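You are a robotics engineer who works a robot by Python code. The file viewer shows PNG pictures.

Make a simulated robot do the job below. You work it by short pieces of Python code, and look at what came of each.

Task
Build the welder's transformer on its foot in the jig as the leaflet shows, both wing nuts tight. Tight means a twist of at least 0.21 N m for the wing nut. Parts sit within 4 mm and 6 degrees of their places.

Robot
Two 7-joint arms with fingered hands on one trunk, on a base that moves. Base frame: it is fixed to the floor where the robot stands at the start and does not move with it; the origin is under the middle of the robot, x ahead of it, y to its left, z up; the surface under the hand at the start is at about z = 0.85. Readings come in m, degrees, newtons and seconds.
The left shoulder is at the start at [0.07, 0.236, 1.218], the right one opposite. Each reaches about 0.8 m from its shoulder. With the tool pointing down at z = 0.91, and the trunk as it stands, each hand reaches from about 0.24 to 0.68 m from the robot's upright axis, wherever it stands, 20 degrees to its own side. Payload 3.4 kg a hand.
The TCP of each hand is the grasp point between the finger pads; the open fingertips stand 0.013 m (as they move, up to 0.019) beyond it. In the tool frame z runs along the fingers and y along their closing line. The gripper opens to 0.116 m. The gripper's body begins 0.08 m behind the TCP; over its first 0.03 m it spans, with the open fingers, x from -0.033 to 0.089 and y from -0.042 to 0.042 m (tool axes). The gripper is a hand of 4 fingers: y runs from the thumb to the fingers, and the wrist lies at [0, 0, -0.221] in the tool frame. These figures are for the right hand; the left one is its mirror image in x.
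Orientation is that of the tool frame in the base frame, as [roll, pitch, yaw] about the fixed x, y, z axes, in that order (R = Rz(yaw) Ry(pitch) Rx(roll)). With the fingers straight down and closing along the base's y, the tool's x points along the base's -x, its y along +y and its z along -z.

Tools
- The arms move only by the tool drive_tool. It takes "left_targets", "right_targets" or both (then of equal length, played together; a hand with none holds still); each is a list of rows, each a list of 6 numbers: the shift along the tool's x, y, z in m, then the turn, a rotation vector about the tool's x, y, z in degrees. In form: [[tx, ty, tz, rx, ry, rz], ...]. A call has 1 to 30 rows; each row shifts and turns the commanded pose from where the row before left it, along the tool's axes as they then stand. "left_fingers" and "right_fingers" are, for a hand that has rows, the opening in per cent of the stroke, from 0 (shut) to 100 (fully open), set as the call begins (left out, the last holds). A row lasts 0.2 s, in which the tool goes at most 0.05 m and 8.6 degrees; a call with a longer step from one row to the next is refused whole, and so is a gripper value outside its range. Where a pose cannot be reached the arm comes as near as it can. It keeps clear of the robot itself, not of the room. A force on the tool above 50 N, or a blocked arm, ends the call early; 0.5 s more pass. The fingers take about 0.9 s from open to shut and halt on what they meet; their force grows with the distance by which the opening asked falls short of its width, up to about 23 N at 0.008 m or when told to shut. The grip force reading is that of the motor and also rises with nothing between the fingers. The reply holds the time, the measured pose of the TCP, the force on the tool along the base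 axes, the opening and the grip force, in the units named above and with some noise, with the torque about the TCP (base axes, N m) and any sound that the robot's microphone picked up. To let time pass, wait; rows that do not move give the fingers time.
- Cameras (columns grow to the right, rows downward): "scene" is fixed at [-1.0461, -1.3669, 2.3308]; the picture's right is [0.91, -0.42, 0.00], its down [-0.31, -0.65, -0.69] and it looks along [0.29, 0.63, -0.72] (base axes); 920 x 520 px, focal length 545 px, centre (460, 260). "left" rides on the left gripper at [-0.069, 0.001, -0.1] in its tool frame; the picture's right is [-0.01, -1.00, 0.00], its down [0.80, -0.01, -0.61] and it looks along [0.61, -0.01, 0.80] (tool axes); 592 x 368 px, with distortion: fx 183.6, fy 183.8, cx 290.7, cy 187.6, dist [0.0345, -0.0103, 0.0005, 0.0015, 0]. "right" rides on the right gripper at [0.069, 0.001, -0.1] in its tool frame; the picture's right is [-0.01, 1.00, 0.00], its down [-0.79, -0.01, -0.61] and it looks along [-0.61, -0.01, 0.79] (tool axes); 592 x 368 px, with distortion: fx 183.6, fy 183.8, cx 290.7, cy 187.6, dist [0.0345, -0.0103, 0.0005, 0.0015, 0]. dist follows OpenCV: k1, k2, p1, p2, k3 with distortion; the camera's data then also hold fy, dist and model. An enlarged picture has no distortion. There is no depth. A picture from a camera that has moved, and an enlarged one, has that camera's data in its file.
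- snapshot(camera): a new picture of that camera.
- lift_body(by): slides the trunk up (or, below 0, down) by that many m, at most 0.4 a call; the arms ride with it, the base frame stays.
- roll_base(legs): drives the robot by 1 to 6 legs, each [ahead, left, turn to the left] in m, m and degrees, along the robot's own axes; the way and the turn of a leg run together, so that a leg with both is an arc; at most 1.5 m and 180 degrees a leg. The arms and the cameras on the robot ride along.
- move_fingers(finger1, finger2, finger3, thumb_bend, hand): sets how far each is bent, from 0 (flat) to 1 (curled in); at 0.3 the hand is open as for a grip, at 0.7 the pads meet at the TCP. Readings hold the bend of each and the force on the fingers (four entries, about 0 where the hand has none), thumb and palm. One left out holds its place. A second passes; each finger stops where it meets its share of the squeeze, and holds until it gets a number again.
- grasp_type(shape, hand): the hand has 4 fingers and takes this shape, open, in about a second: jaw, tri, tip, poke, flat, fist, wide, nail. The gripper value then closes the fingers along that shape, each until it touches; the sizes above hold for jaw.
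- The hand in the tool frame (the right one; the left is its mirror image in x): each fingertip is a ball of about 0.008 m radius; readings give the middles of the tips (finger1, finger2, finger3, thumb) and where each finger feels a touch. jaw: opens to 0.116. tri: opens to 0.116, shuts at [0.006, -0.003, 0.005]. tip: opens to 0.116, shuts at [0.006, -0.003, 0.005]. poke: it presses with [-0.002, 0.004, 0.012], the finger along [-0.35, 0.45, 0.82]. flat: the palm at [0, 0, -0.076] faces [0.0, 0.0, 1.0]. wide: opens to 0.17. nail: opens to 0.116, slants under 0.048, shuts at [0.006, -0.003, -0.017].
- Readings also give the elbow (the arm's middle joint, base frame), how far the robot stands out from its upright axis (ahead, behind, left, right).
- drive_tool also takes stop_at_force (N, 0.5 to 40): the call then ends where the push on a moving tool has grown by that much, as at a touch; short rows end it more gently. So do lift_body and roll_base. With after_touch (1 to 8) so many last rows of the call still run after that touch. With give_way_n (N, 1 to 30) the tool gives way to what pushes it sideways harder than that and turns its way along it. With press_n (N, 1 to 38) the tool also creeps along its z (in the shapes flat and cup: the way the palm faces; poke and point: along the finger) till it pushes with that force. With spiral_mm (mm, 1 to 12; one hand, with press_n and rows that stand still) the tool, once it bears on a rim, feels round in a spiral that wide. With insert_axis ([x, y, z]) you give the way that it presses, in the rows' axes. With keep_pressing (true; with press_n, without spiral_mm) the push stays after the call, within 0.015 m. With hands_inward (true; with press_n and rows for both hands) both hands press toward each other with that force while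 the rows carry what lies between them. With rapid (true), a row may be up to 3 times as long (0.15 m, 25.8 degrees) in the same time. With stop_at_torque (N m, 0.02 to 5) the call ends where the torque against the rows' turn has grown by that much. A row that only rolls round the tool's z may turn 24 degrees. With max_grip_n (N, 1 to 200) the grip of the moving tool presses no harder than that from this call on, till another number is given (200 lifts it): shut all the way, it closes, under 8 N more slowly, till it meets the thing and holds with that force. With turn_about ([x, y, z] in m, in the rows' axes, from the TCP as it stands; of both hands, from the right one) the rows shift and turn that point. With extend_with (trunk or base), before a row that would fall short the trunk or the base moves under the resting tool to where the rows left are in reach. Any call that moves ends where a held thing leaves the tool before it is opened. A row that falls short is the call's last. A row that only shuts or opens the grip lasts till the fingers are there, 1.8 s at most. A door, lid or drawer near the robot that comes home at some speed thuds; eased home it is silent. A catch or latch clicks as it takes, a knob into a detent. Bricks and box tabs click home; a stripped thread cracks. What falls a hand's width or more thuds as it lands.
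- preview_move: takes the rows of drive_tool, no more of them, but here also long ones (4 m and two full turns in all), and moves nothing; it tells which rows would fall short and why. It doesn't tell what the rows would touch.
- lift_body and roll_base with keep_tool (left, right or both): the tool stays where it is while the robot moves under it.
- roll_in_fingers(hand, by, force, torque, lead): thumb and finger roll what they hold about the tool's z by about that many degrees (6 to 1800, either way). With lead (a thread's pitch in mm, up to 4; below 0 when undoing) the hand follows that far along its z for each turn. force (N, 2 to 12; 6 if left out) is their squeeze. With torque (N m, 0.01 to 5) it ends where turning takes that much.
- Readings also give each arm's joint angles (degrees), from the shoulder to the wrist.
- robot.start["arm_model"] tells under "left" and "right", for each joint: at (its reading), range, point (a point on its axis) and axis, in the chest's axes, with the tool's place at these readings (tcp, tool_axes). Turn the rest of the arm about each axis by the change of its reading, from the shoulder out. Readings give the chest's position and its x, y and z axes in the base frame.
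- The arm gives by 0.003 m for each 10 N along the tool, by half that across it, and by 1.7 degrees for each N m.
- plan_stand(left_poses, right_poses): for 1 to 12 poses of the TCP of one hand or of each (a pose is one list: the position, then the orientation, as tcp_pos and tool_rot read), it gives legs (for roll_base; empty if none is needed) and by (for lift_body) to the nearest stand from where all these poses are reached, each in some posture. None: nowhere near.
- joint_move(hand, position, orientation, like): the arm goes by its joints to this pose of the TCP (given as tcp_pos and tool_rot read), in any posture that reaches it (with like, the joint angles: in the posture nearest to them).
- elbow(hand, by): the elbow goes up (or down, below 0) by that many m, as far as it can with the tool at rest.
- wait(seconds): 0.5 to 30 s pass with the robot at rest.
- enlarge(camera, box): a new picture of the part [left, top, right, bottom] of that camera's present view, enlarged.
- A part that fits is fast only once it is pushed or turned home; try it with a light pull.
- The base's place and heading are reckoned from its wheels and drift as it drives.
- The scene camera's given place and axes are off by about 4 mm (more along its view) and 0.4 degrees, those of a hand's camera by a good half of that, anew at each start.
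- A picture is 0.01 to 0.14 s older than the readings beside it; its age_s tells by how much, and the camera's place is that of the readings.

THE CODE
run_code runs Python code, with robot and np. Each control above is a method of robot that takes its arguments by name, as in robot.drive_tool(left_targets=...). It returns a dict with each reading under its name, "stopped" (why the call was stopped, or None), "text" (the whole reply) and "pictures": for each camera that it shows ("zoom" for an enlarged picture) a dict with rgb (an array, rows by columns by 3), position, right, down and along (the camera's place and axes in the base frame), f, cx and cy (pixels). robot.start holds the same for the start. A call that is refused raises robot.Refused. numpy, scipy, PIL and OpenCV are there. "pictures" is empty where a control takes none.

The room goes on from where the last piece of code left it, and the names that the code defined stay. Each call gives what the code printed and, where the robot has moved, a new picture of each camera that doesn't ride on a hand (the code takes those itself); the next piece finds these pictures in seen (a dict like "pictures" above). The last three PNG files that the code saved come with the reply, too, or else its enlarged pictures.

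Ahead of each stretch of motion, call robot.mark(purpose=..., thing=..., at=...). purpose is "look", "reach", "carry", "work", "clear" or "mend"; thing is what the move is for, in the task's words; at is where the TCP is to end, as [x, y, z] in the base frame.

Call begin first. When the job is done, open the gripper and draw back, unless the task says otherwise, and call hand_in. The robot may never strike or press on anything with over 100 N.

Request:
begin()

```text
The code runs in /workdir/runs/start0.
t: 0.0
left_tcp_pos: [0.503, -0.0065, 1.1576]
left_tool_rot: [179.9, -0.2, -180.0]
left_wrist_force: [-0.4, -0.9, -0.7]
left_wrist_torque: [0.02, -0.01, 0.0]
left_grip_width: 0.116
left_grip_force: 0.0
left_shape: jaw
left_bend: [0.3, 0.3, 0.3, 0.3]
left_finger forces: [0.1, 0.0, 0.0, 0.1, 0.1, 0.0]
left_fingertips: [[-0.0195, 0.0664, 0.0048], [0.0191, 0.0667, 0.0055], [0.0186, -0.0653, 0.0045], [-0.0189, -0.0657, 0.0048]]
left_joint angles: [101.0, 5.2, -74.7, 64.5, -86.8, 109.2, -28.7]
left_elbow: [0.3389, 0.2336, 1.2747]
right_tcp_pos: [0.3126, -0.456, 1.1155]
right_tool_rot: [179.9, -0.1, 180.0]
right_wrist_force: [0.4, 0.0, 1.1]
right_wrist_torque: [0.01, -0.01, 0.02]
right_grip_width: 0.1158
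right_grip_force: 0.1
right_shape: jaw
right_bend: [0.3, 0.3, 0.3, 0.3]
right_finger forces: [0.1, 0.0, 0.0, 0.0, 0.0, 0.0]
right_fingertips: [[0.0185, 0.0657, 0.0048], [-0.0191, 0.0662, 0.0052], [-0.0187, -0.0659, 0.0046], [0.0187, -0.0659, 0.0054]]
right_joint angles: [-63.9, 77.5, 90.4, 118.5, 97.9, -115.3, -72.3]
right_elbow: [0.0403, -0.5101, 1.207]
trunk travel left (down, up): [-0.725, 0.215]
robot x, y, heading: [0.0009, 0.0004, -0.1]
stands out: [0.599, 0.263, 0.303, 0.568]
chest position: [0.002, -0.0016, 1.2179]
chest axes: [[1.0, 0.0, -0.0023], [0.0, 1.0, 0.0017], [0.0023, -0.0017, 1.0]]
at 0 s; pictures: scene
```

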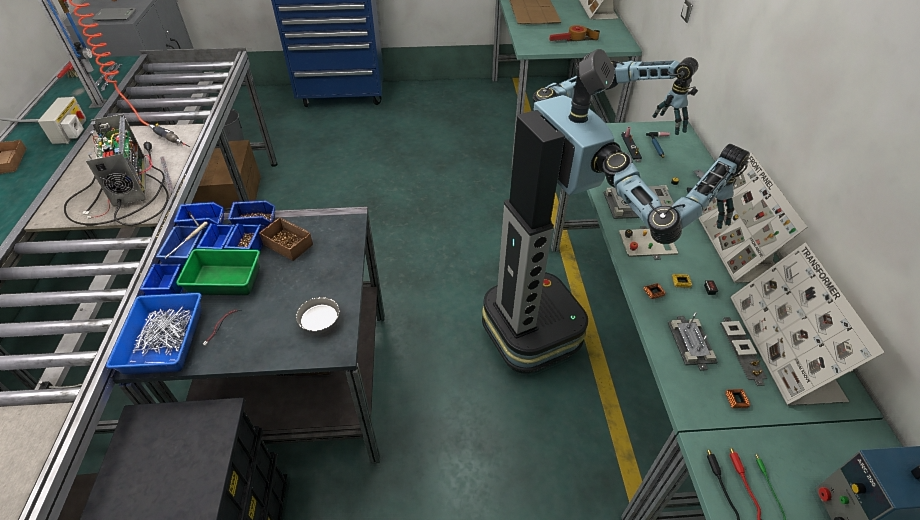

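```python
from PIL import Image
import os
print(robot.start.keys())
def save(p,name):
    Image.fromarray(p['rgb']).save(name)
r=robot.enlarge(camera='scene',box=[720,235,890,410]); save(r['pictures']['zoom'],'a.png')
print({k:(v if k!='rgb' else v.shape) for k,v in r['pictures']['zoom'].items()})
r=robot.enlarge(camera='scene',box=[630,260,790,420]); save(r['pictures']['zoom'],'b.png')
r=robot.enlarge(camera='scene',box=[585,115,815,290]); save(r['pictures']['zoom'],'c.png')
print(robot.start['arm_model'])
```

```text
dict_keys(['stopped', 'text', 't', 'left_tcp_pos', 'left_tool_rot', 'left_wrist_force', 'left_wrist_torque', 'left_grip_width', 'left_grip_force', 'left_shape', 'left_bend', 'left_finger forces', 'left_fingertips', 'left_joint angles', 'left_elbow', 'right_tcp_pos', 'right_tool_rot', 'right_wrist_force', 'right_wrist_torque', 'right_grip_width', 'right_grip_force', 'right_shape', 'right_bend', 'right_finger forces', 'right_fingertips', 'right_joint angles', 'right_elbow', 'trunk travel left (down, up)', 'robot x, y, heading', 'stands out', 'chest position', 'chest axes', 'pictures', 'arm_model'])
{'position': array([-1.0461, -1.3669,  2.3308]), 'right': array([ 0.9063, -0.4225,  0.    ]), 'down': array([-0.3052, -0.6547, -0.6915]), 'along': array([ 0.2922,  0.6267, -0.7224]), 'f': 1619.7, 'cx': -446.9, 'cy': 74.3, 'age_s': 0.049, 'rgb': (520, 920, 3)}
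{'left': {'at': [100.97, 5.19, -74.73, 64.53, -86.84, 109.19, -28.66], 'range': [[-66.0, 170.0], [-23.0, 147.0], [-147.0, 147.0], [2.0, 144.0], [-164.0, 164.0], [-115.0, 115.0], [-172.0, 172.0]], 'point': [[0.0673, 0.1713, -0.0001], [0.0673, 0.2382, -0.0002], [0.1474, 0.2456, 0.0156], [0.3355, 0.2355, 0.0602], [0.4043, 0.1693, 0.094], [0.4975, -0.0016, 0.1626], [0.4977, -0.0017, 0.1076]], 'axis': [[0.0, -1.0, 0.0017], [-0.1926, 0.0017, 0.9813], [-0.9773, -0.0909, -0.1916], [0.2091, -0.2639, -0.9416], [-0.4518, 0.8279, -0.3324], [0.8775, 0.4796, 0.002], [-0.0036, 0.0024, 1.0]], 'slides': [False, False, False, False, False, False, False], 'tcp': [0.4983, -0.0021, -0.0588], 'tool_axes': [[-1.0, 0.0, -0.0036], [0.0, 1.0, -0.0024], [0.0036, -0.0024, -1.0]]}, 'right': {'at': [-63.92, 77.45, 90.44, 118.5, 97.86, -115.33, -72.34], 'range': [[-66.0, 170.0], [-23.0, 147.0], [-147.0, 147.0], [2.0, 144.0], [-164.0, 164.0], [-115.0, 115.0], [-172.0, 172.0]], 'point': [[0.0672, -0.1671, 0.0005], [0.0672, -0.234, 0.0006], [0.0513, -0.3141, -0.0071], [0.0389, -0.5072, -0.0126], [0.1295, -0.508, 0.0328], [0.3069, -0.4511, 0.1216], [0.3071, -0.4513, 0.0666]], 'axis': [[0.0, -1.0, 0.0017], [-0.4416, 0.0015, 0.8972], [-0.1949, -0.9763, -0.0943], [-0.4483, 0.0032, 0.8939], [0.8597, 0.2755, 0.4302], [0.3039, -0.9527, 0.0028], [0.0033, -0.0019, -1.0]], 'slides': [False, False, False, False, False, False, False], 'tcp': [0.3076, -0.4516, -0.0998], 'tool_axes': [[-1.0, -0.0006, -0.0033], [-0.0006, 1.0, -0.0019], [0.0033, -0.0019, -1.0]]}}
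at 0 s; pictures: a.png, b.png, c.png
```

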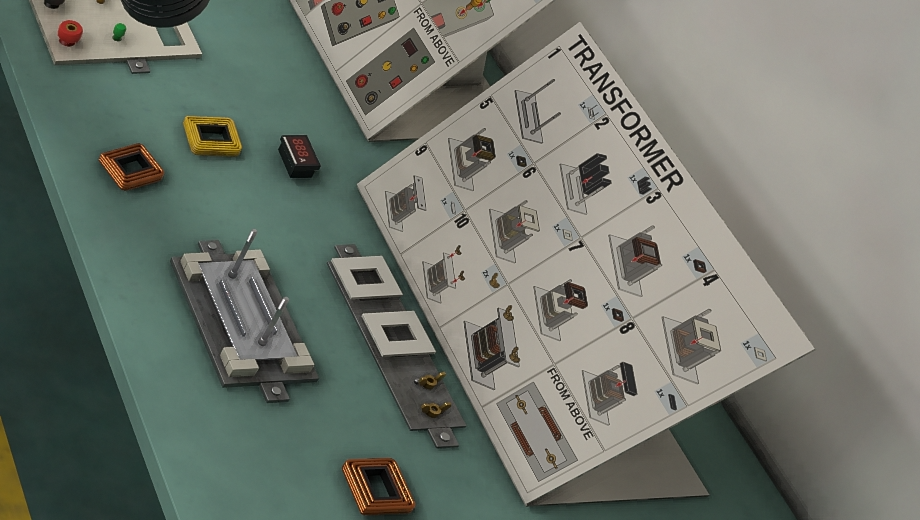

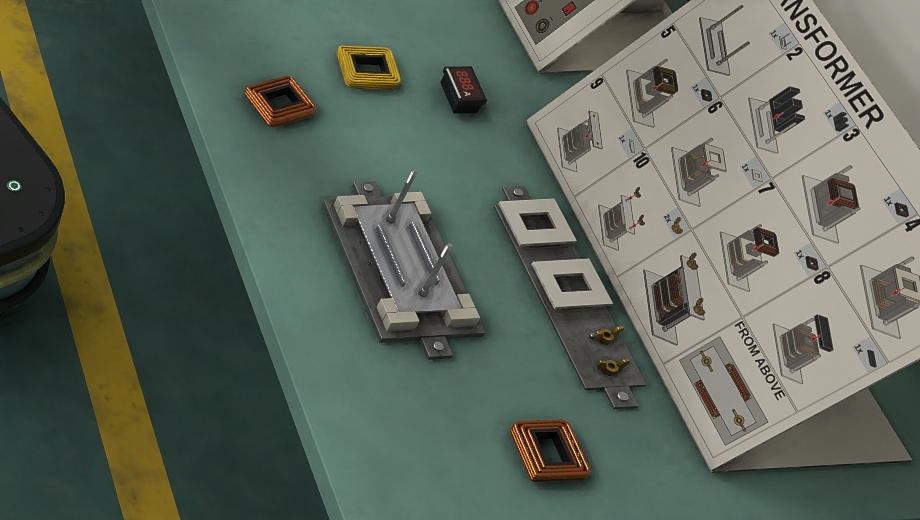

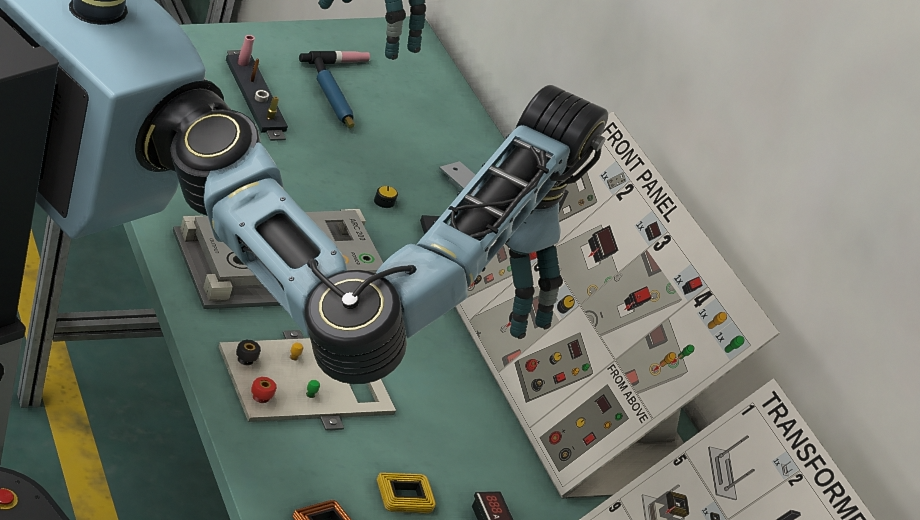

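```python
import cv2
r=robot.snapshot(camera='left'); PL=r['pictures']['left']; 
r=robot.snapshot(camera='right'); PR=r['pictures']['right']
print({k:(v if k!='rgb' else v.shape) for k,v in PL.items()})
print({k:(v if k!='rgb' else v.shape) for k,v in PR.items()})
Image.fromarray(PL['rgb']).resize((1184,736),Image.LANCZOS).save('a.png')
Image.fromarray(PR['rgb']).resize((1184,736),Image.LANCZOS).save('b.png')
def ray(p,u,v):
    if 'dist' in p and p.get('dist') is not None:
        K=np.array([[p['f'],0,p['cx']],[0,p.get('fy',p['f']),p['cy']],[0,0,1.]])
        x,y=cv2.undistortPoints(np.array([[[u,v]]],float),K,np.array(p['dist'],float))[0,0]
    else:
        x=(u-p['cx'])/p['f']; y=(v-p['cy'])/p['f']
    d=np.array(p['right'])*x+np.array(p['down'])*y+np.array(p['along'])
    return np.array(p['position'],float),d/np.linalg.norm(d)
def onz(p,u,v,z):
    o,d=ray(p,u,v); return o+d*(z-o[2])/d[2]
def proj(p,X):
    X=np.atleast_2d(np.array(X,float))-np.array(p['position'])
    c=np.stack([X@np.array(p['right']),X@np.array(p['down']),X@np.array(p['along'])],1)
    if 'dist' in p and p.get('dist') is not None:
        K=np.array([[p['f'],0,p['cx']],[0,p.get('fy',p['f']),p['cy']],[0,0,1.]])
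        return cv2.projectPoints(c,np.zeros(3),np.zeros(3),K,np.array(p['dist'],float))[0][:,0]
    return np.stack([p['cx']+p['f']*c[:,0]/c[:,2],p['cy']+p['f']*c[:,1]/c[:,2]],1)
S0=robot.start['pictures']['scene']
for n,(u,v) in dict(jig=(693,342),coil1=(654,291),coil2=(682,281),coil3=(738,398),nut=(757,375),hid=(690,168)).items():
    print(n,onz(S0,u,v,0.86))
```

```text
{'position': array([ 0.5722, -0.0064,  1.2563]), 'right': array([ 8.6e-03, -1.0e+00, -8.0e-04]), 'down': array([-0.7944, -0.0073,  0.6074]), 'along': array([-0.6074, -0.0046, -0.7944]), 'f': 183.6, 'cx': 290.7, 'cy': 187.6, 'fy': 183.8, 'dist': array([ 0.0345, -0.0103,  0.0005,  0.0015,  0.    ]), 'model': 'radial', 'age_s': 0.028, 'rgb': (368, 592, 3)}
{'position': array([ 0.2433, -0.4558,  1.2146]), 'right': array([0.008 , 1.    , 0.0011]), 'down': array([ 0.7954, -0.0071,  0.606 ]), 'along': array([ 0.606 , -0.004 , -0.7954]), 'f': 183.6, 'cx': 290.7, 'cy': 187.6, 'fy': 183.8, 'dist': array([ 0.0345, -0.0103,  0.0005,  0.0015,  0.    ]), 'model': 'radial', 'age_s': 0.05, 'rgb': (368, 592, 3)}
jig [ 0.08167409 -0.74823901  0.86      ]
coil1 [ 0.10739435 -0.51905103  0.86      ]
coil2 [ 0.2293358  -0.52372248  0.86      ]
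coil3 [ 0.06363411 -0.96459895  0.86      ]
nut [ 0.17624898 -0.92923257  0.86      ]
hid [ 0.71712679 -0.00965532  0.86      ]
at 0 s; pictures: a.png, b.png
```

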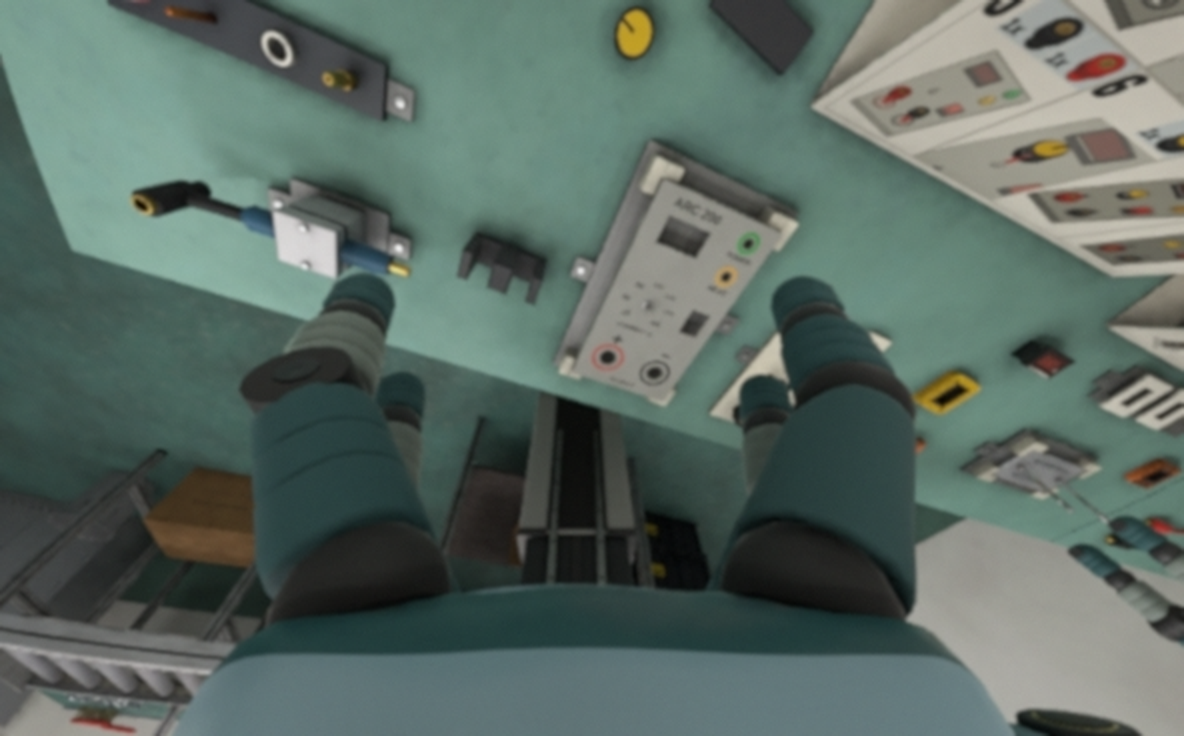

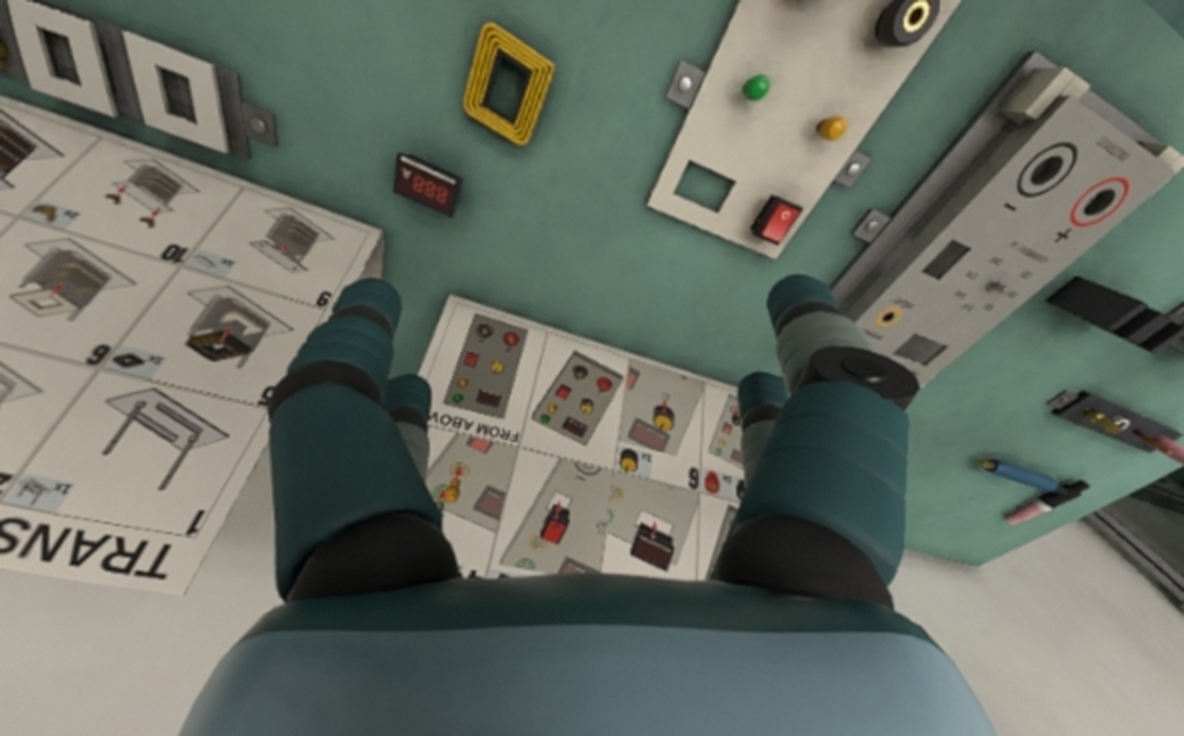

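```python
def zoom(cam,box):
    return robot.enlarge(camera=cam,box=[int(b) for b in box])['pictures']['zoom']
def toS(u,v,f=1619.7,cx=-446.9,cy=74.3): return np.array([(u-cx)/f*545+460,(v-cy)/f*545+260])
cs=np.array([toS(581,22),toS(814,349),toS(527,504),toS(358,185)])  # TL,TR,BR,BL
print(cs)
W,H=2000,1500
Hm=cv2.getPerspectiveTransform(np.float32([[0,0],[W,0],[W,H],[0,H]]),np.float32(cs))
acc=np.zeros((H,W,3));wt=np.zeros((H,W,1))
for y0 in (238,278,325):
  for rep in range(2):
    z=zoom('scene',[730,y0,883,y0+86])
    s=z['f']/545
    A=np.array([[s,0,z['cx']-460*s],[0,s,z['cy']-260*s],[0,0,1]])
    M=A@Hm
    im=cv2.warpPerspective(z['rgb'],M,(W,H),flags=cv2.INTER_CUBIC|cv2.WARP_INVERSE_MAP)
    m=cv2.warpPerspective(cv2.erode(np.ones(z['rgb'].shape[:2],np.uint8),np.ones((7,7)),borderValue=0),M,(W,H),flags=cv2.INTER_NEAREST|cv2.WARP_INVERSE_MAP)[...,None]
    acc+=im*m.astype(float);wt+=m
leaf=(acc/np.maximum(wt,1)).astype(np.uint8)
Image.fromarray(leaf).save('a.png')
```

```text
[[805.86991418 242.40198802]
 [884.27023523 352.43162314]
 [787.69988269 404.58634315]
 [730.83441378 297.24856455]]
at 0 s; pictures: a.png
```

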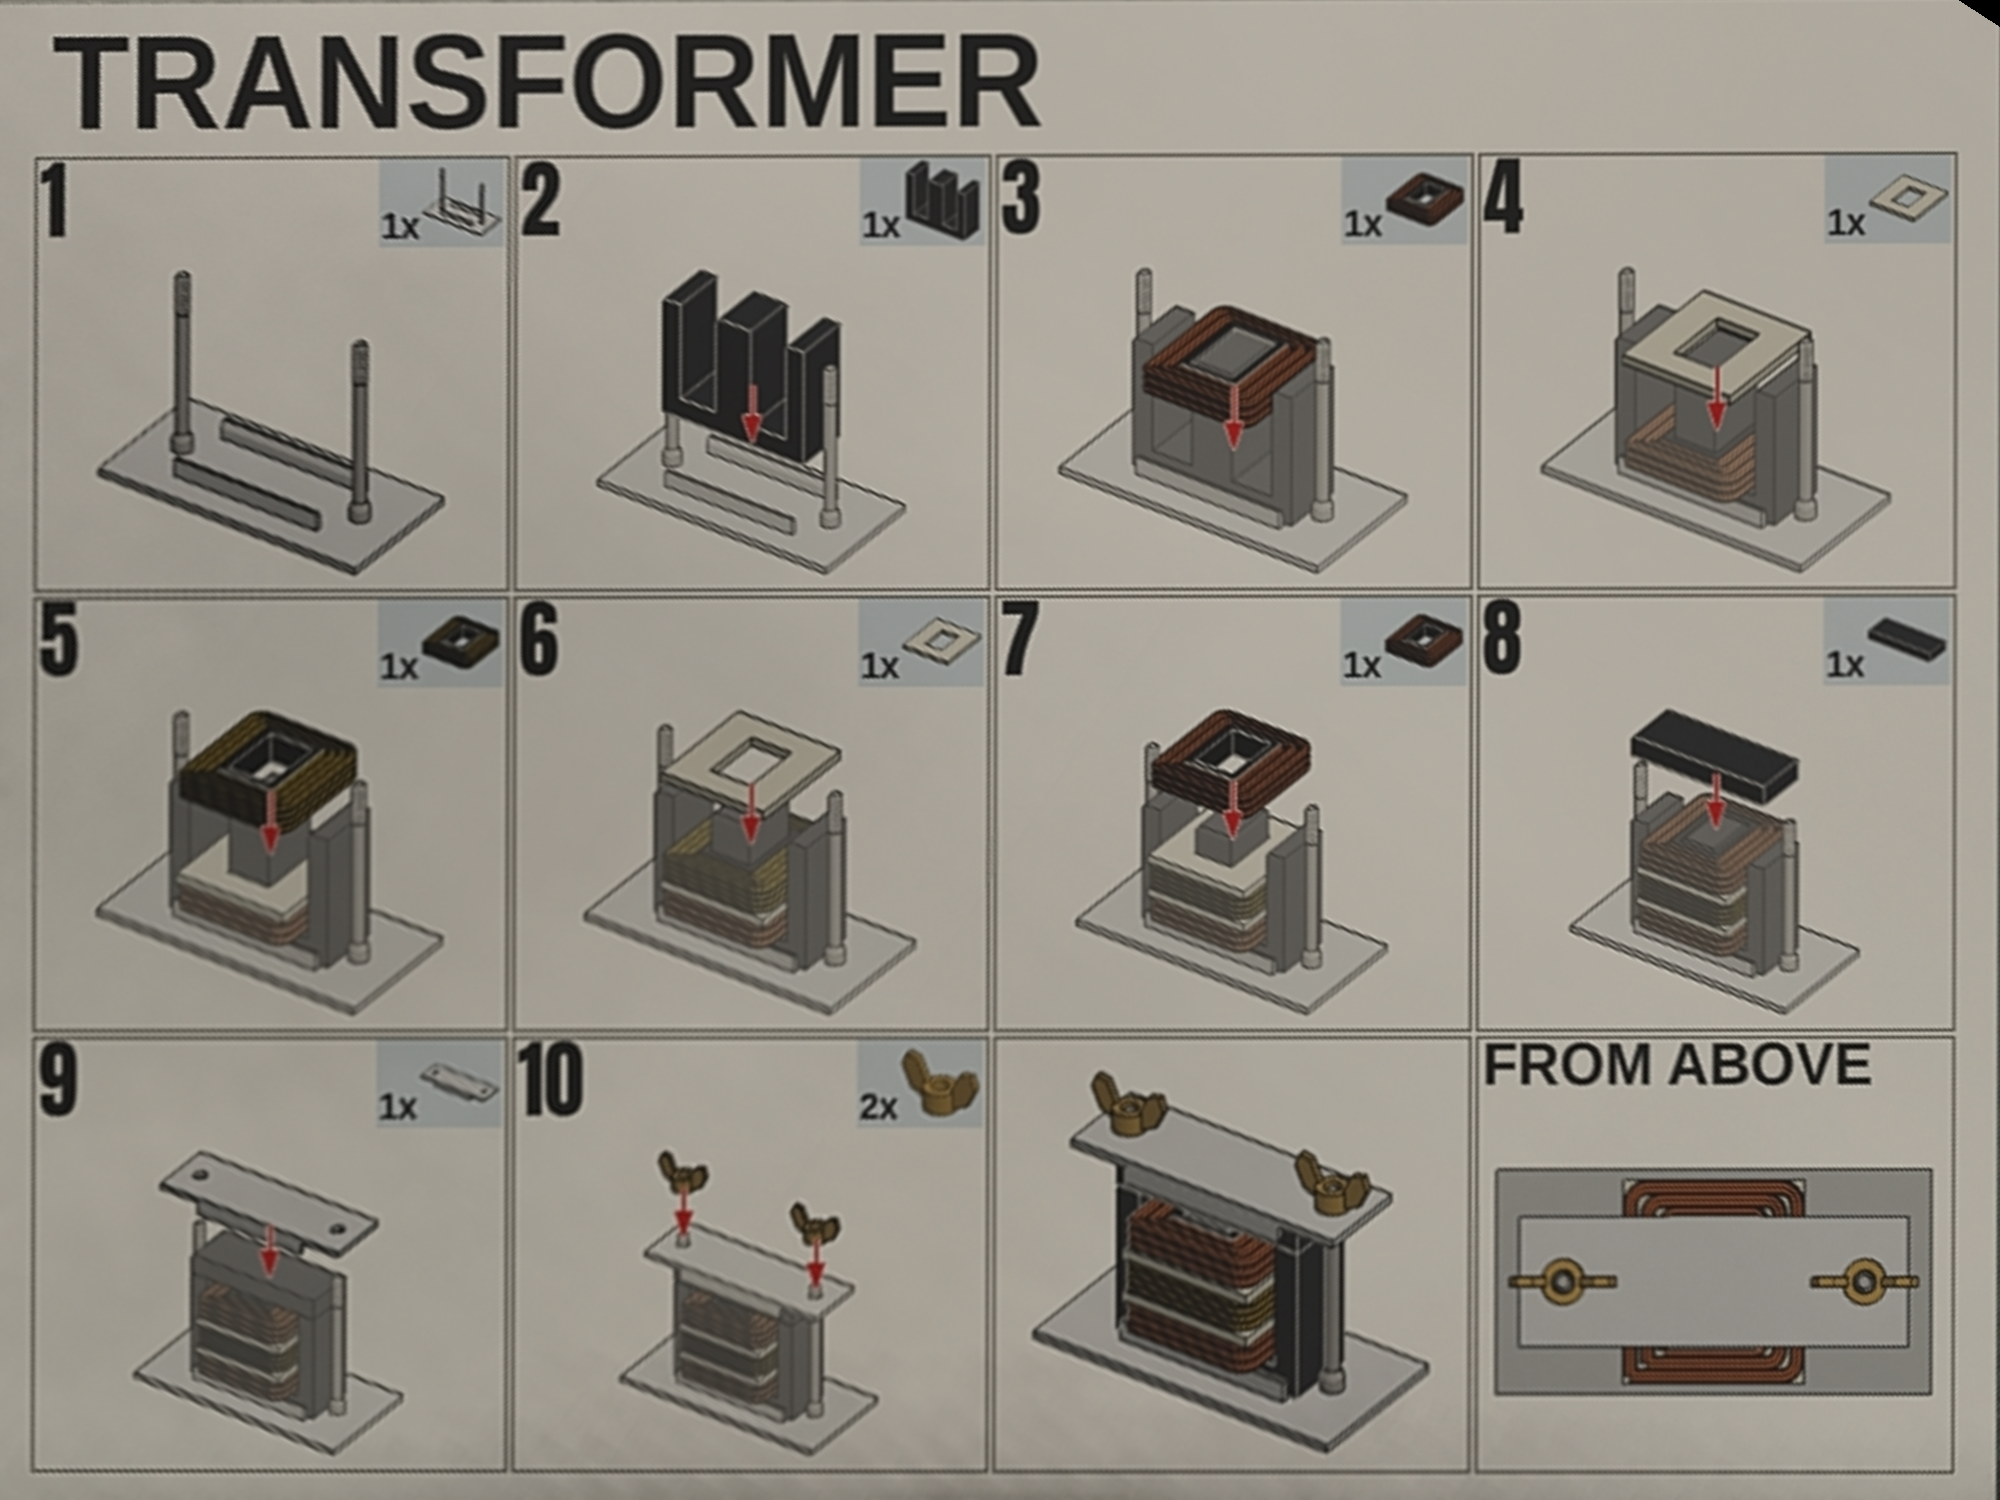

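```python
zE=zoom('left',[190,95,310,170]); save(zE,'a.png'); print({k:(v if k!='rgb' else v.shape) for k,v in zE.items()})
zI=zoom('left',[290,0,450,100]); save(zI,'b.png')
zJ=zoom('scene',[640,300,793,386]); save(zJ,'c.png'); print({k:(v if k!='rgb' else v.shape) for k,v in zJ.items()})
```

```text
{'position': array([ 0.5722, -0.0064,  1.2563]), 'right': array([ 8.6e-03, -1.0e+00, -8.0e-04]), 'down': array([-0.7944, -0.0073,  0.6074]), 'along': array([-0.6074, -0.0046, -0.7944]), 'f': 911.2, 'cx': 496.3, 'cy': 457.6, 'age_s': 0.028, 'rgb': (373, 592, 3)}
{'position': array([-1.0461, -1.3669,  2.3308]), 'right': array([ 0.9063, -0.4225,  0.    ]), 'down': array([-0.3052, -0.6547, -0.6915]), 'along': array([ 0.2922,  0.6267, -0.7224]), 'f': 3277.7, 'cx': -1082.4, 'cy': -239.1, 'age_s': 0.049, 'rgb': (520, 920, 3)}
at 0 s; pictures: a.png, b.png, c.png
```

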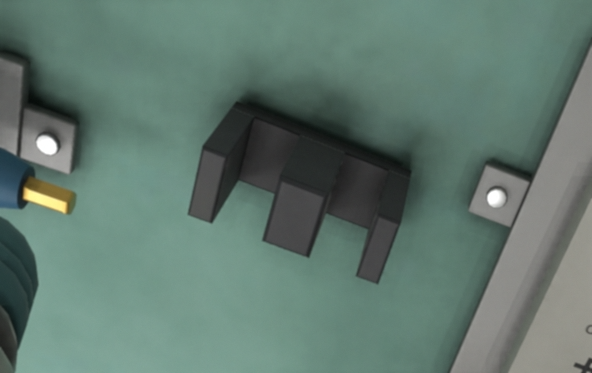

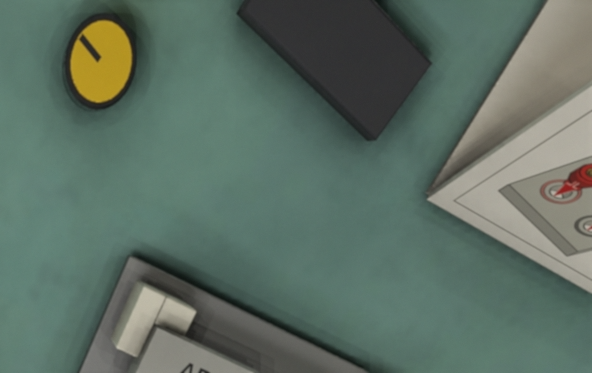

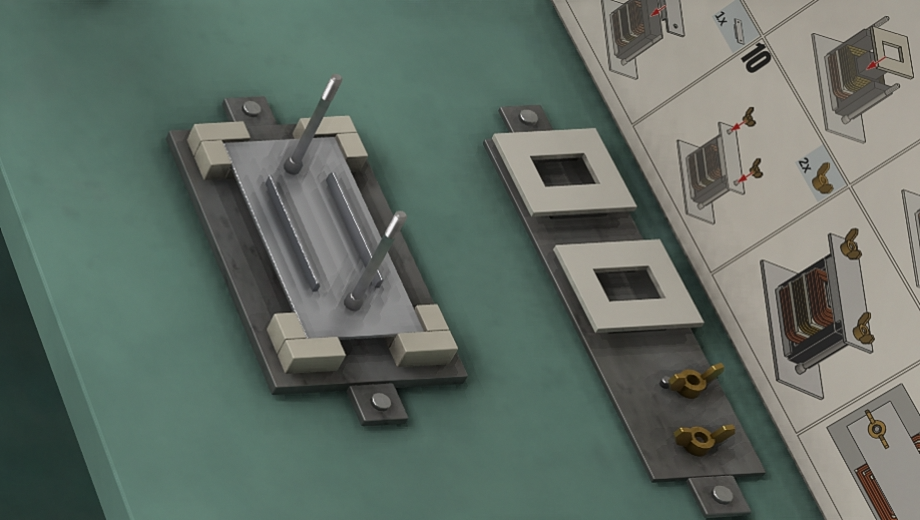

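```python
np.set_printoptions(precision=4,suppress=True,linewidth=160)
def tri(obs):
    A=np.zeros((3,3));b=np.zeros(3);rs=[]
    for p,u,v in obs:
        o,d=ray(p,u,v);M=np.eye(3)-np.outer(d,d);A+=M;b+=M@o;rs.append((M,o))
    X=np.linalg.solve(A,b)
    return X,np.array([np.linalg.norm(M@(X-o)) for M,o in rs])
def crop(p,box,s,name,grid=None,gain=1.0,pts=None,lines=None):
    x0,y0,x1,y1=box
    im=p['rgb'][y0:y1,x0:x1].astype(float)
    if gain!=1: im=255*(im/255)**(1/gain)
    im=cv2.resize(im.astype(np.uint8),None,fx=s,fy=s,interpolation=cv2.INTER_CUBIC)
    f=lambda q:(int(round(((q[0]-x0+.5)*s-.5)*16)),int(round(((q[1]-y0+.5)*s-.5)*16)))
    if lines is not None:
        for a,b in lines:
            qa,qb=proj(p,[a,b]); cv2.line(im,f(qa),f(qb),(255,0,0),1,cv2.LINE_AA,4)
    if pts is not None:
        for q in proj(p,pts): cv2.circle(im,f(q),40,(0,255,255),1,cv2.LINE_AA,4)
    if name: Image.fromarray(im).save(name)
    return im
for n,(u,v) in dict(edge1=(590,196),edge2=(676,430),corner=(686,122)).items(): print(n,onz(S0,u,v,0.85))
for n,(u,v,z) in dict(f1=(226,143,.862),f2=(337,137,.862),f3=(424,331,.862),f4=(308,337,.862),s1=(293,168,.862),s2=(353,303,.862),
   sp1=(492,134,.875),sp2=(596,128,.875),sp3=(636,206,.875),sp4=(531,211,.875),h1=(531,155,.875),h2=(584,153,.875),h3=(599,183,.875),h4=(546,185,.875)).items(): print(n,onz(zJ,u,v,z))
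crop(zJ,(440,90,800,520),3,'a.png')
crop(zJ,(150,60,490,440),3,'b.png')
z=zoom('scene',[620,120,773,206]); save(z,'c.png'); zB=z
```

```text
edge1 [0.2106 0.0252 0.85  ]
edge2 [-0.1682 -0.9642  0.85  ]
corner [0.9701 0.3031 0.85  ]
f1 [ 0.085  -0.6687  0.862 ]
f2 [ 0.1441 -0.6916  0.862 ]
f3 [ 0.0967 -0.8115  0.862 ]
f4 [ 0.0382 -0.7884  0.862 ]
s1 [ 0.1071 -0.698   0.862 ]
s2 [ 0.0749 -0.7817  0.862 ]
sp1 [ 0.2128 -0.7323  0.875 ]
sp2 [ 0.2682 -0.7535  0.875 ]
sp3 [ 0.2485 -0.8028  0.875 ]
sp4 [ 0.1943 -0.7812  0.875 ]
h1 [ 0.2219 -0.7524  0.875 ]
h2 [ 0.2494 -0.7637  0.875 ]
h3 [ 0.2417 -0.7827  0.875 ]
h4 [ 0.2144 -0.7714  0.875 ]
at 0 s; pictures: a.png, b.png, c.png
```

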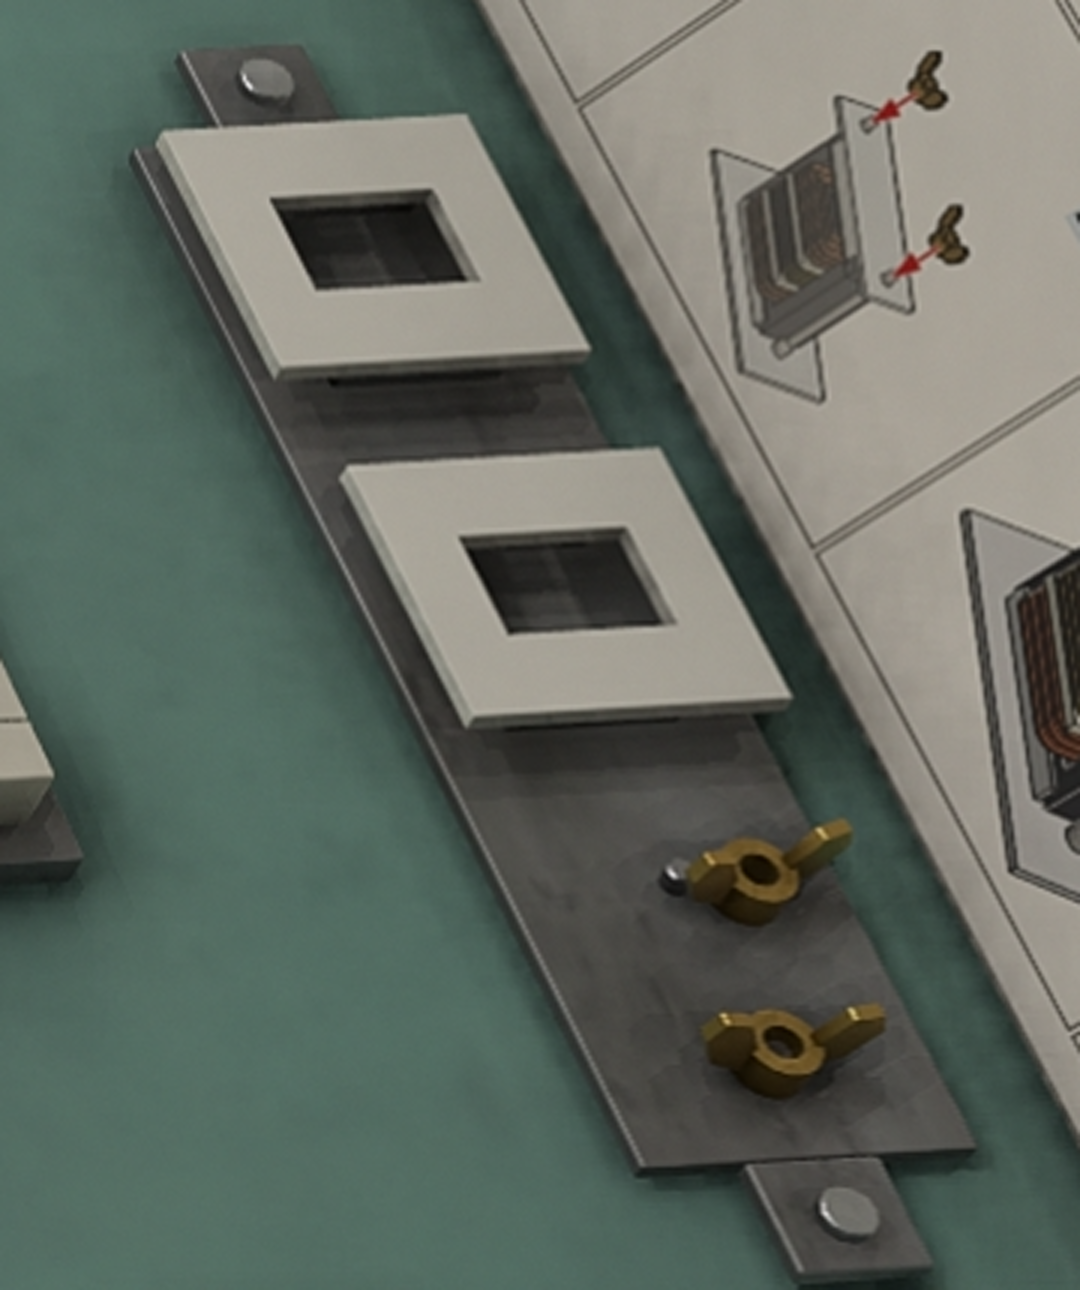

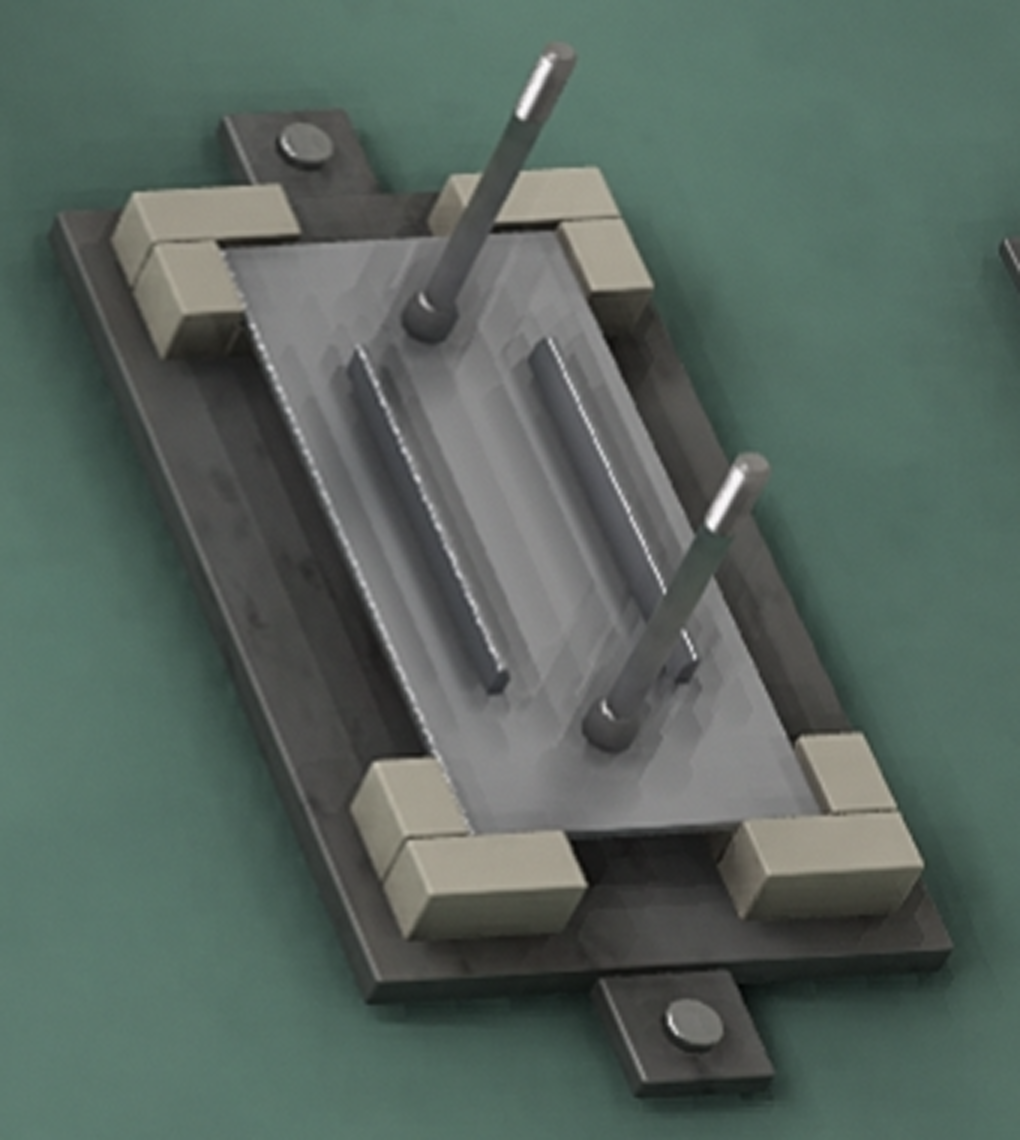

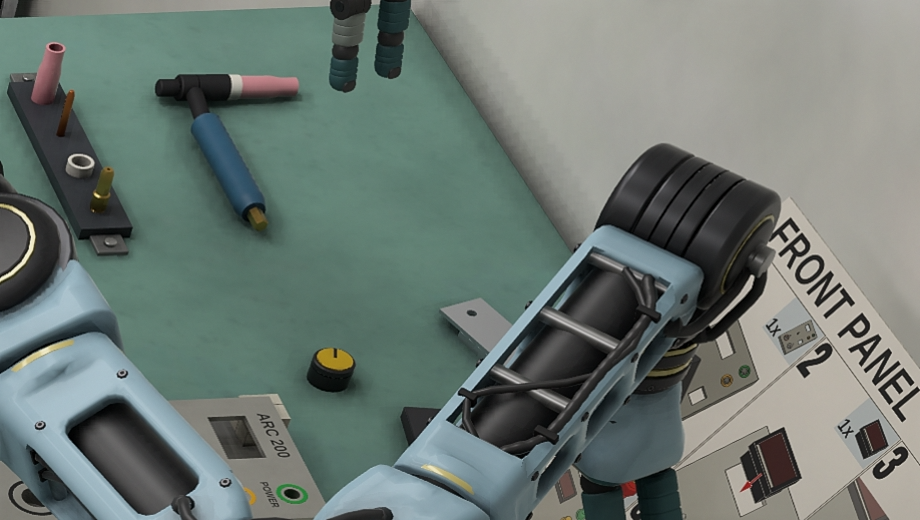

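```python
zE=zoom('left',[215,108,285,158]); crop(zE,(0,0,592,zE['rgb'].shape[0]),2,'a.png',gain=1.6); print({k:(v if k!='rgb' else v.shape) for k,v in zE.items()})
zE2=zoom('right',[505,120,592,200]); crop(zE2,(0,0,zE2['rgb'].shape[1],zE2['rgb'].shape[0]),2,'b.png',gain=1.6); print({k:(v if k!='rgb' else v.shape) for k,v in zE2.items()})
zC=zoom('scene',[620,250,773,336]); save(zC,'c.png')
```

```text
{'position': array([ 0.5722, -0.0064,  1.2563]), 'right': array([ 0.0086, -1.    , -0.0008]), 'down': array([-0.7944, -0.0073,  0.6074]), 'along': array([-0.6074, -0.0046, -0.7944]), 'f': 1380.6, 'cx': 600.8, 'cy': 594.7, 'age_s': 0.028, 'rgb': (373, 592, 3)}
{'position': array([ 0.2433, -0.4558,  1.2146]), 'right': array([0.008 , 1.    , 0.0011]), 'down': array([ 0.7954, -0.0071,  0.606 ]), 'along': array([ 0.606 , -0.004 , -0.7954]), 'f': 877.3, 'cx': -867.7, 'cy': 316.4, 'age_s': 0.05, 'rgb': (373, 592, 3)}
at 0 s; pictures: a.png, b.png, c.png
```

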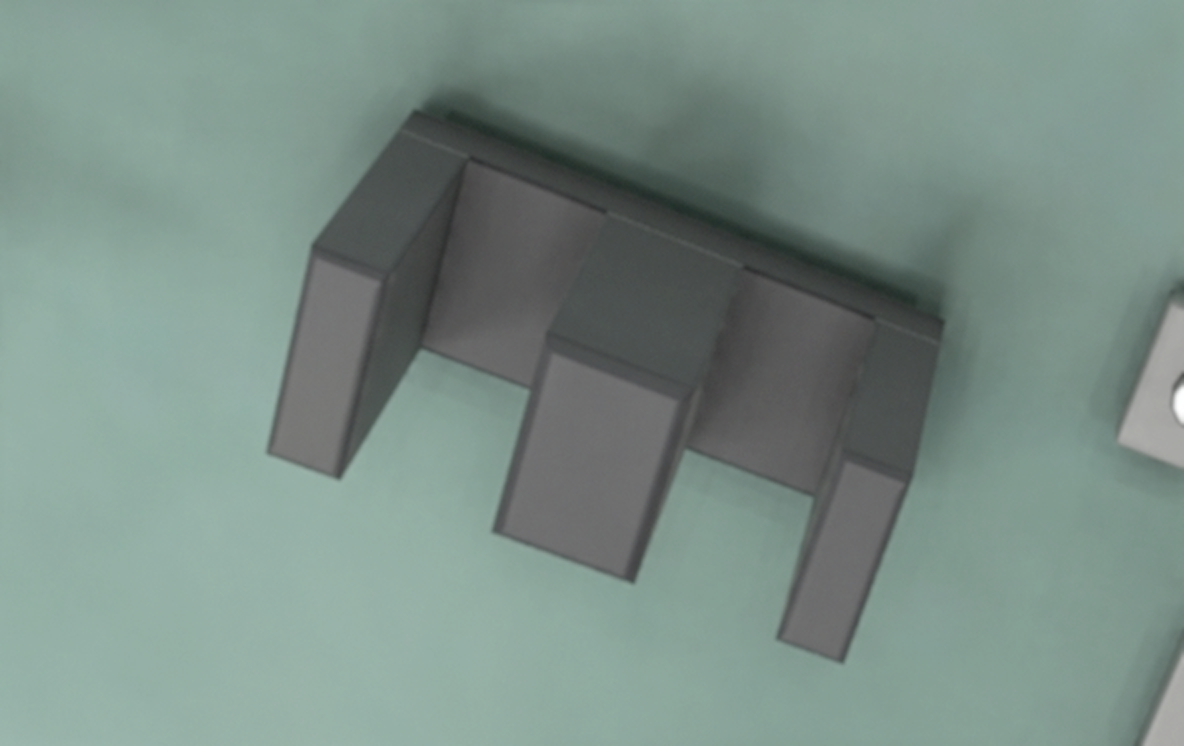

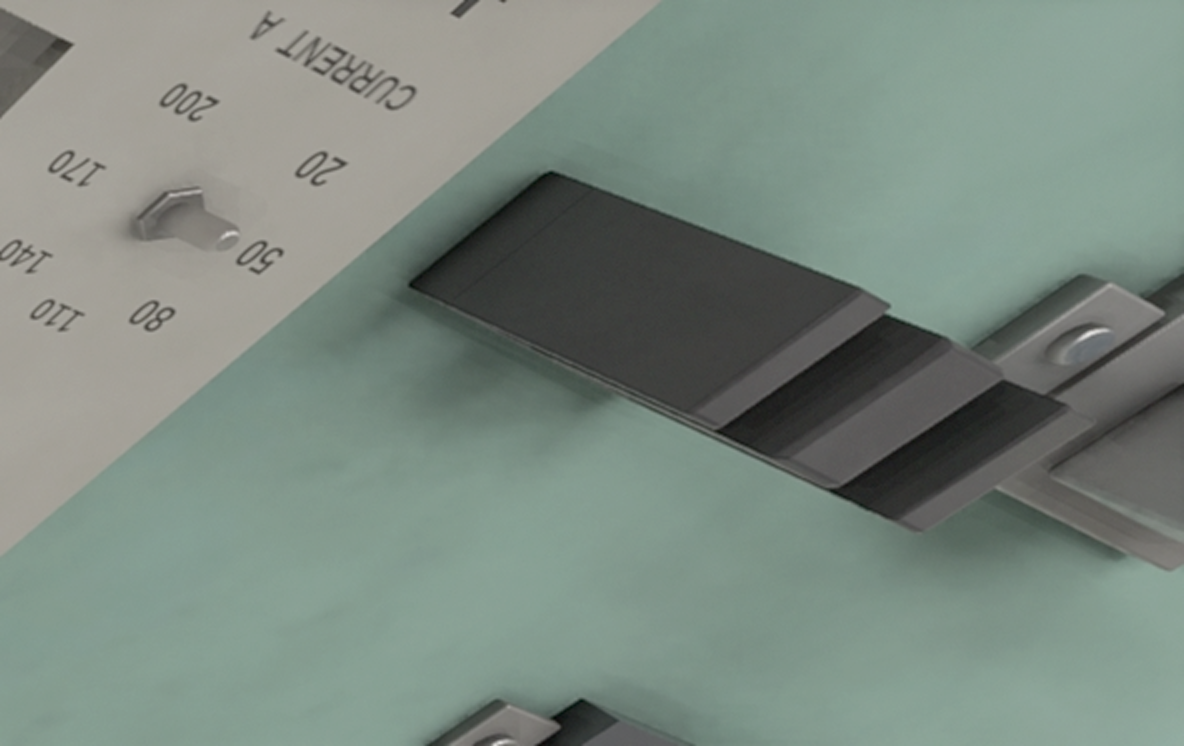

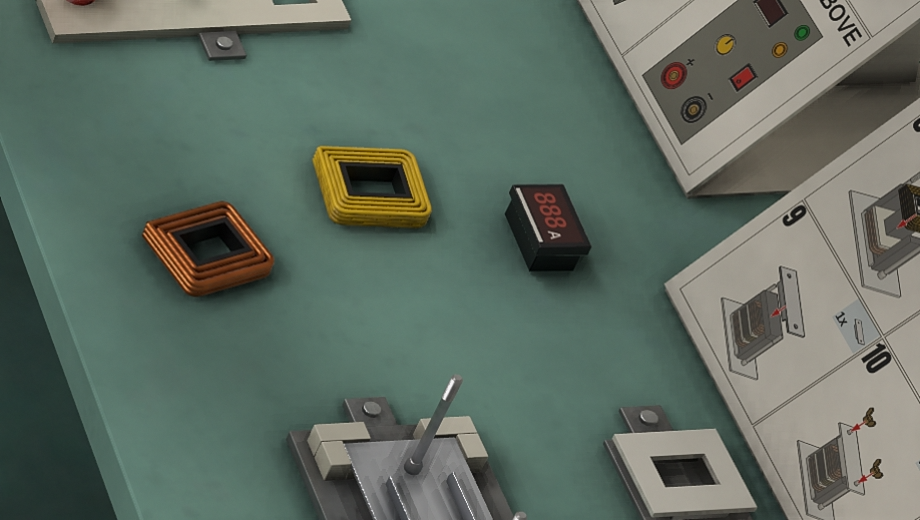

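```python
from scipy.optimize import least_squares
from scipy.spatial.transform import Rotation as Rot
def Rz(d): return Rot.from_euler('z',d,degrees=True).as_matrix()
def un(u,v,s,x0=0,y0=0): return ((u+.5)/s-.5+x0,(v+.5)/s-.5+y0)
def Eobs(q):
    x,y,z,yaw,L,T,H1,Y,C,Wo,H,c,dx,dy,dz=q
    l=L/2;t=T/2
    A=[((t,l,0),414,110),((t,-l,0),945,321),((t,l,Y),401,131),((t,-l,Y),941,342),((t,Wo,Y),469,158),((t,C,Y),606,211),((t,-C,Y),742,265),((t,-Wo,Y),875,319),
       ((t,l,H1),313,243),((t,Wo,H1),388,273),((t,C,H1),548,333),((t,-C,H1),697,389),((-t,Wo,Y),422,346),((t-c,C-c,H),554,353),((t-c,-C+c,H),680,401),((-t+c,C-c,H),500,532),((-t+c,-C+c,H),626,579)]
    B=[((-t,-l,0),550,171),((t,-l,0),409,285),((-t,-l,Y),592,187),((t,-l,Y),449,302),((-t,-l,H1),836,282),((t,-l,H1),670,404),((-t+c,-l+c,H),862,291),((t-c,-l+c,H),697,413),((t-c,l-c,H),920,533),((-t+c,l-c,H),1090,421)]
    res=[]
    for p,O,off in ((zE,A,np.zeros(3)),(zE2,B,np.array([dx,dy,dz]))):
        for X,u,v in O:
            res+=list(proj(p,Rz(yaw)@np.array(X)+[x,y,z]+off)[0]-un(u,v,2))
    return np.r_[res,np.array([dx,dy,dz])/0.004]
s=least_squares(Eobs,[.35,.05,.85,-20,.078,.027,.058,.01,.009,.028,.06,.001,0,0,0],x_scale='jac'); print(s.x,np.abs(s.fun).max(),s.fun.std())
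Efit=s.x
TH=-21.0
def toB(X): return Rz(-TH)@np.array(X)
def frB(X): return Rz(TH)@np.array(X)
print('E',toB(Efit[:3]))
for n,(u,v,z) in dict(leafBL=(665,285,.852),c1=(208,243,.864),c2=(372,180,.864)).items(): print(n,toB(onz(zC,u,v,z)))
print('foot',toB([.091,-.74,.862]),'sp',toB([.231,-.767,.875]))
print(robot.start['text'])
help(robot.drive_tool)
```

```text
[  0.427    0.073    0.8539 -21.9159   0.0792   0.0291   0.0546   0.0087   0.0097   0.03     0.0579   0.001    0.0004   0.0001  -0.0045] 2.8440476072039473 1.115613935182302
E [0.3725 0.2211 0.8539]
leafBL [ 0.5509 -0.4863  0.852 ]
c1 [ 0.2875 -0.4457  0.864 ]
c2 [ 0.4011 -0.4039  0.864 ]
foot [ 0.3501 -0.6582  0.862 ] sp [ 0.4905 -0.6333  0.875 ]
t: 0.0
left_tcp_pos: [0.503, -0.0065, 1.1576]
left_tool_rot: [179.9, -0.2, -180.0]
left_wrist_force: [-0.4, -0.9, -0.7]
left_wrist_torque: [0.02, -0.01, 0.0]
left_grip_width: 0.116
left_grip_force: 0.0
left_shape: jaw
left_bend: [0.3, 0.3, 0.3, 0.3]
left_finger forces: [0.1, 0.0, 0.0, 0.1, 0.1, 0.0]
left_fingertips: [[-0.0195, 0.0664, 0.0048], [0.0191, 0.0667, 0.0055], [0.0186, -0.0653, 0.0045], [-0.0189, -0.0657, 0.0048]]
left_joint angles: [101.0, 5.2, -74.7, 64.5, -86.8, 109.2, -28.7]
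left_elbow: [0.3389, 0.2336, 1.2747]
right_tcp_pos: [0.3126, -0.456, 1.1155]
right_tool_rot: [179.9, -0.1, 180.0]
right_wrist_force: [0.4, 0.0, 1.1]
right_wrist_torque: [0.01, -0.01, 0.02]
right_grip_width: 0.1158
right_grip_force: 0.1
right_shape: jaw
right_bend: [0.3, 0.3, 0.3, 0.3]
right_finger forces: [0.1, 0.0, 0.0, 0.0, 0.0, 0.0]
right_fingertips: [[0.0185, 0.0657, 0.0048], [-0.0191, 0.0662, 0.0052], [-0.0187, -0.0659, 0.0046], [0.0187, -0.0659, 0.0054]]
right_joint angles: [-63.9, 77.5, 90.4, 118.5, 97.9, -115.3, -72.3]
right_elbow: [0.0403, -0.5101, 1.207]
trunk travel left (down, up): [-0.725, 0.215]
robot x, y, heading: [0.0009, 0.0004, -0.1]
stands out: [0.599, 0.263, 0.303, 0.568]
chest position: [0.002, -0.0016, 1.2179]
chest axes: [[1.0, 0.0, -0.0023], [0.0, 1.0, 0.0017], [0.0023, -0.0017, 1.0]]
Help on function call in module __main__:

call(**given)
at 0 s; pictures: none, as the robot has not moved
```

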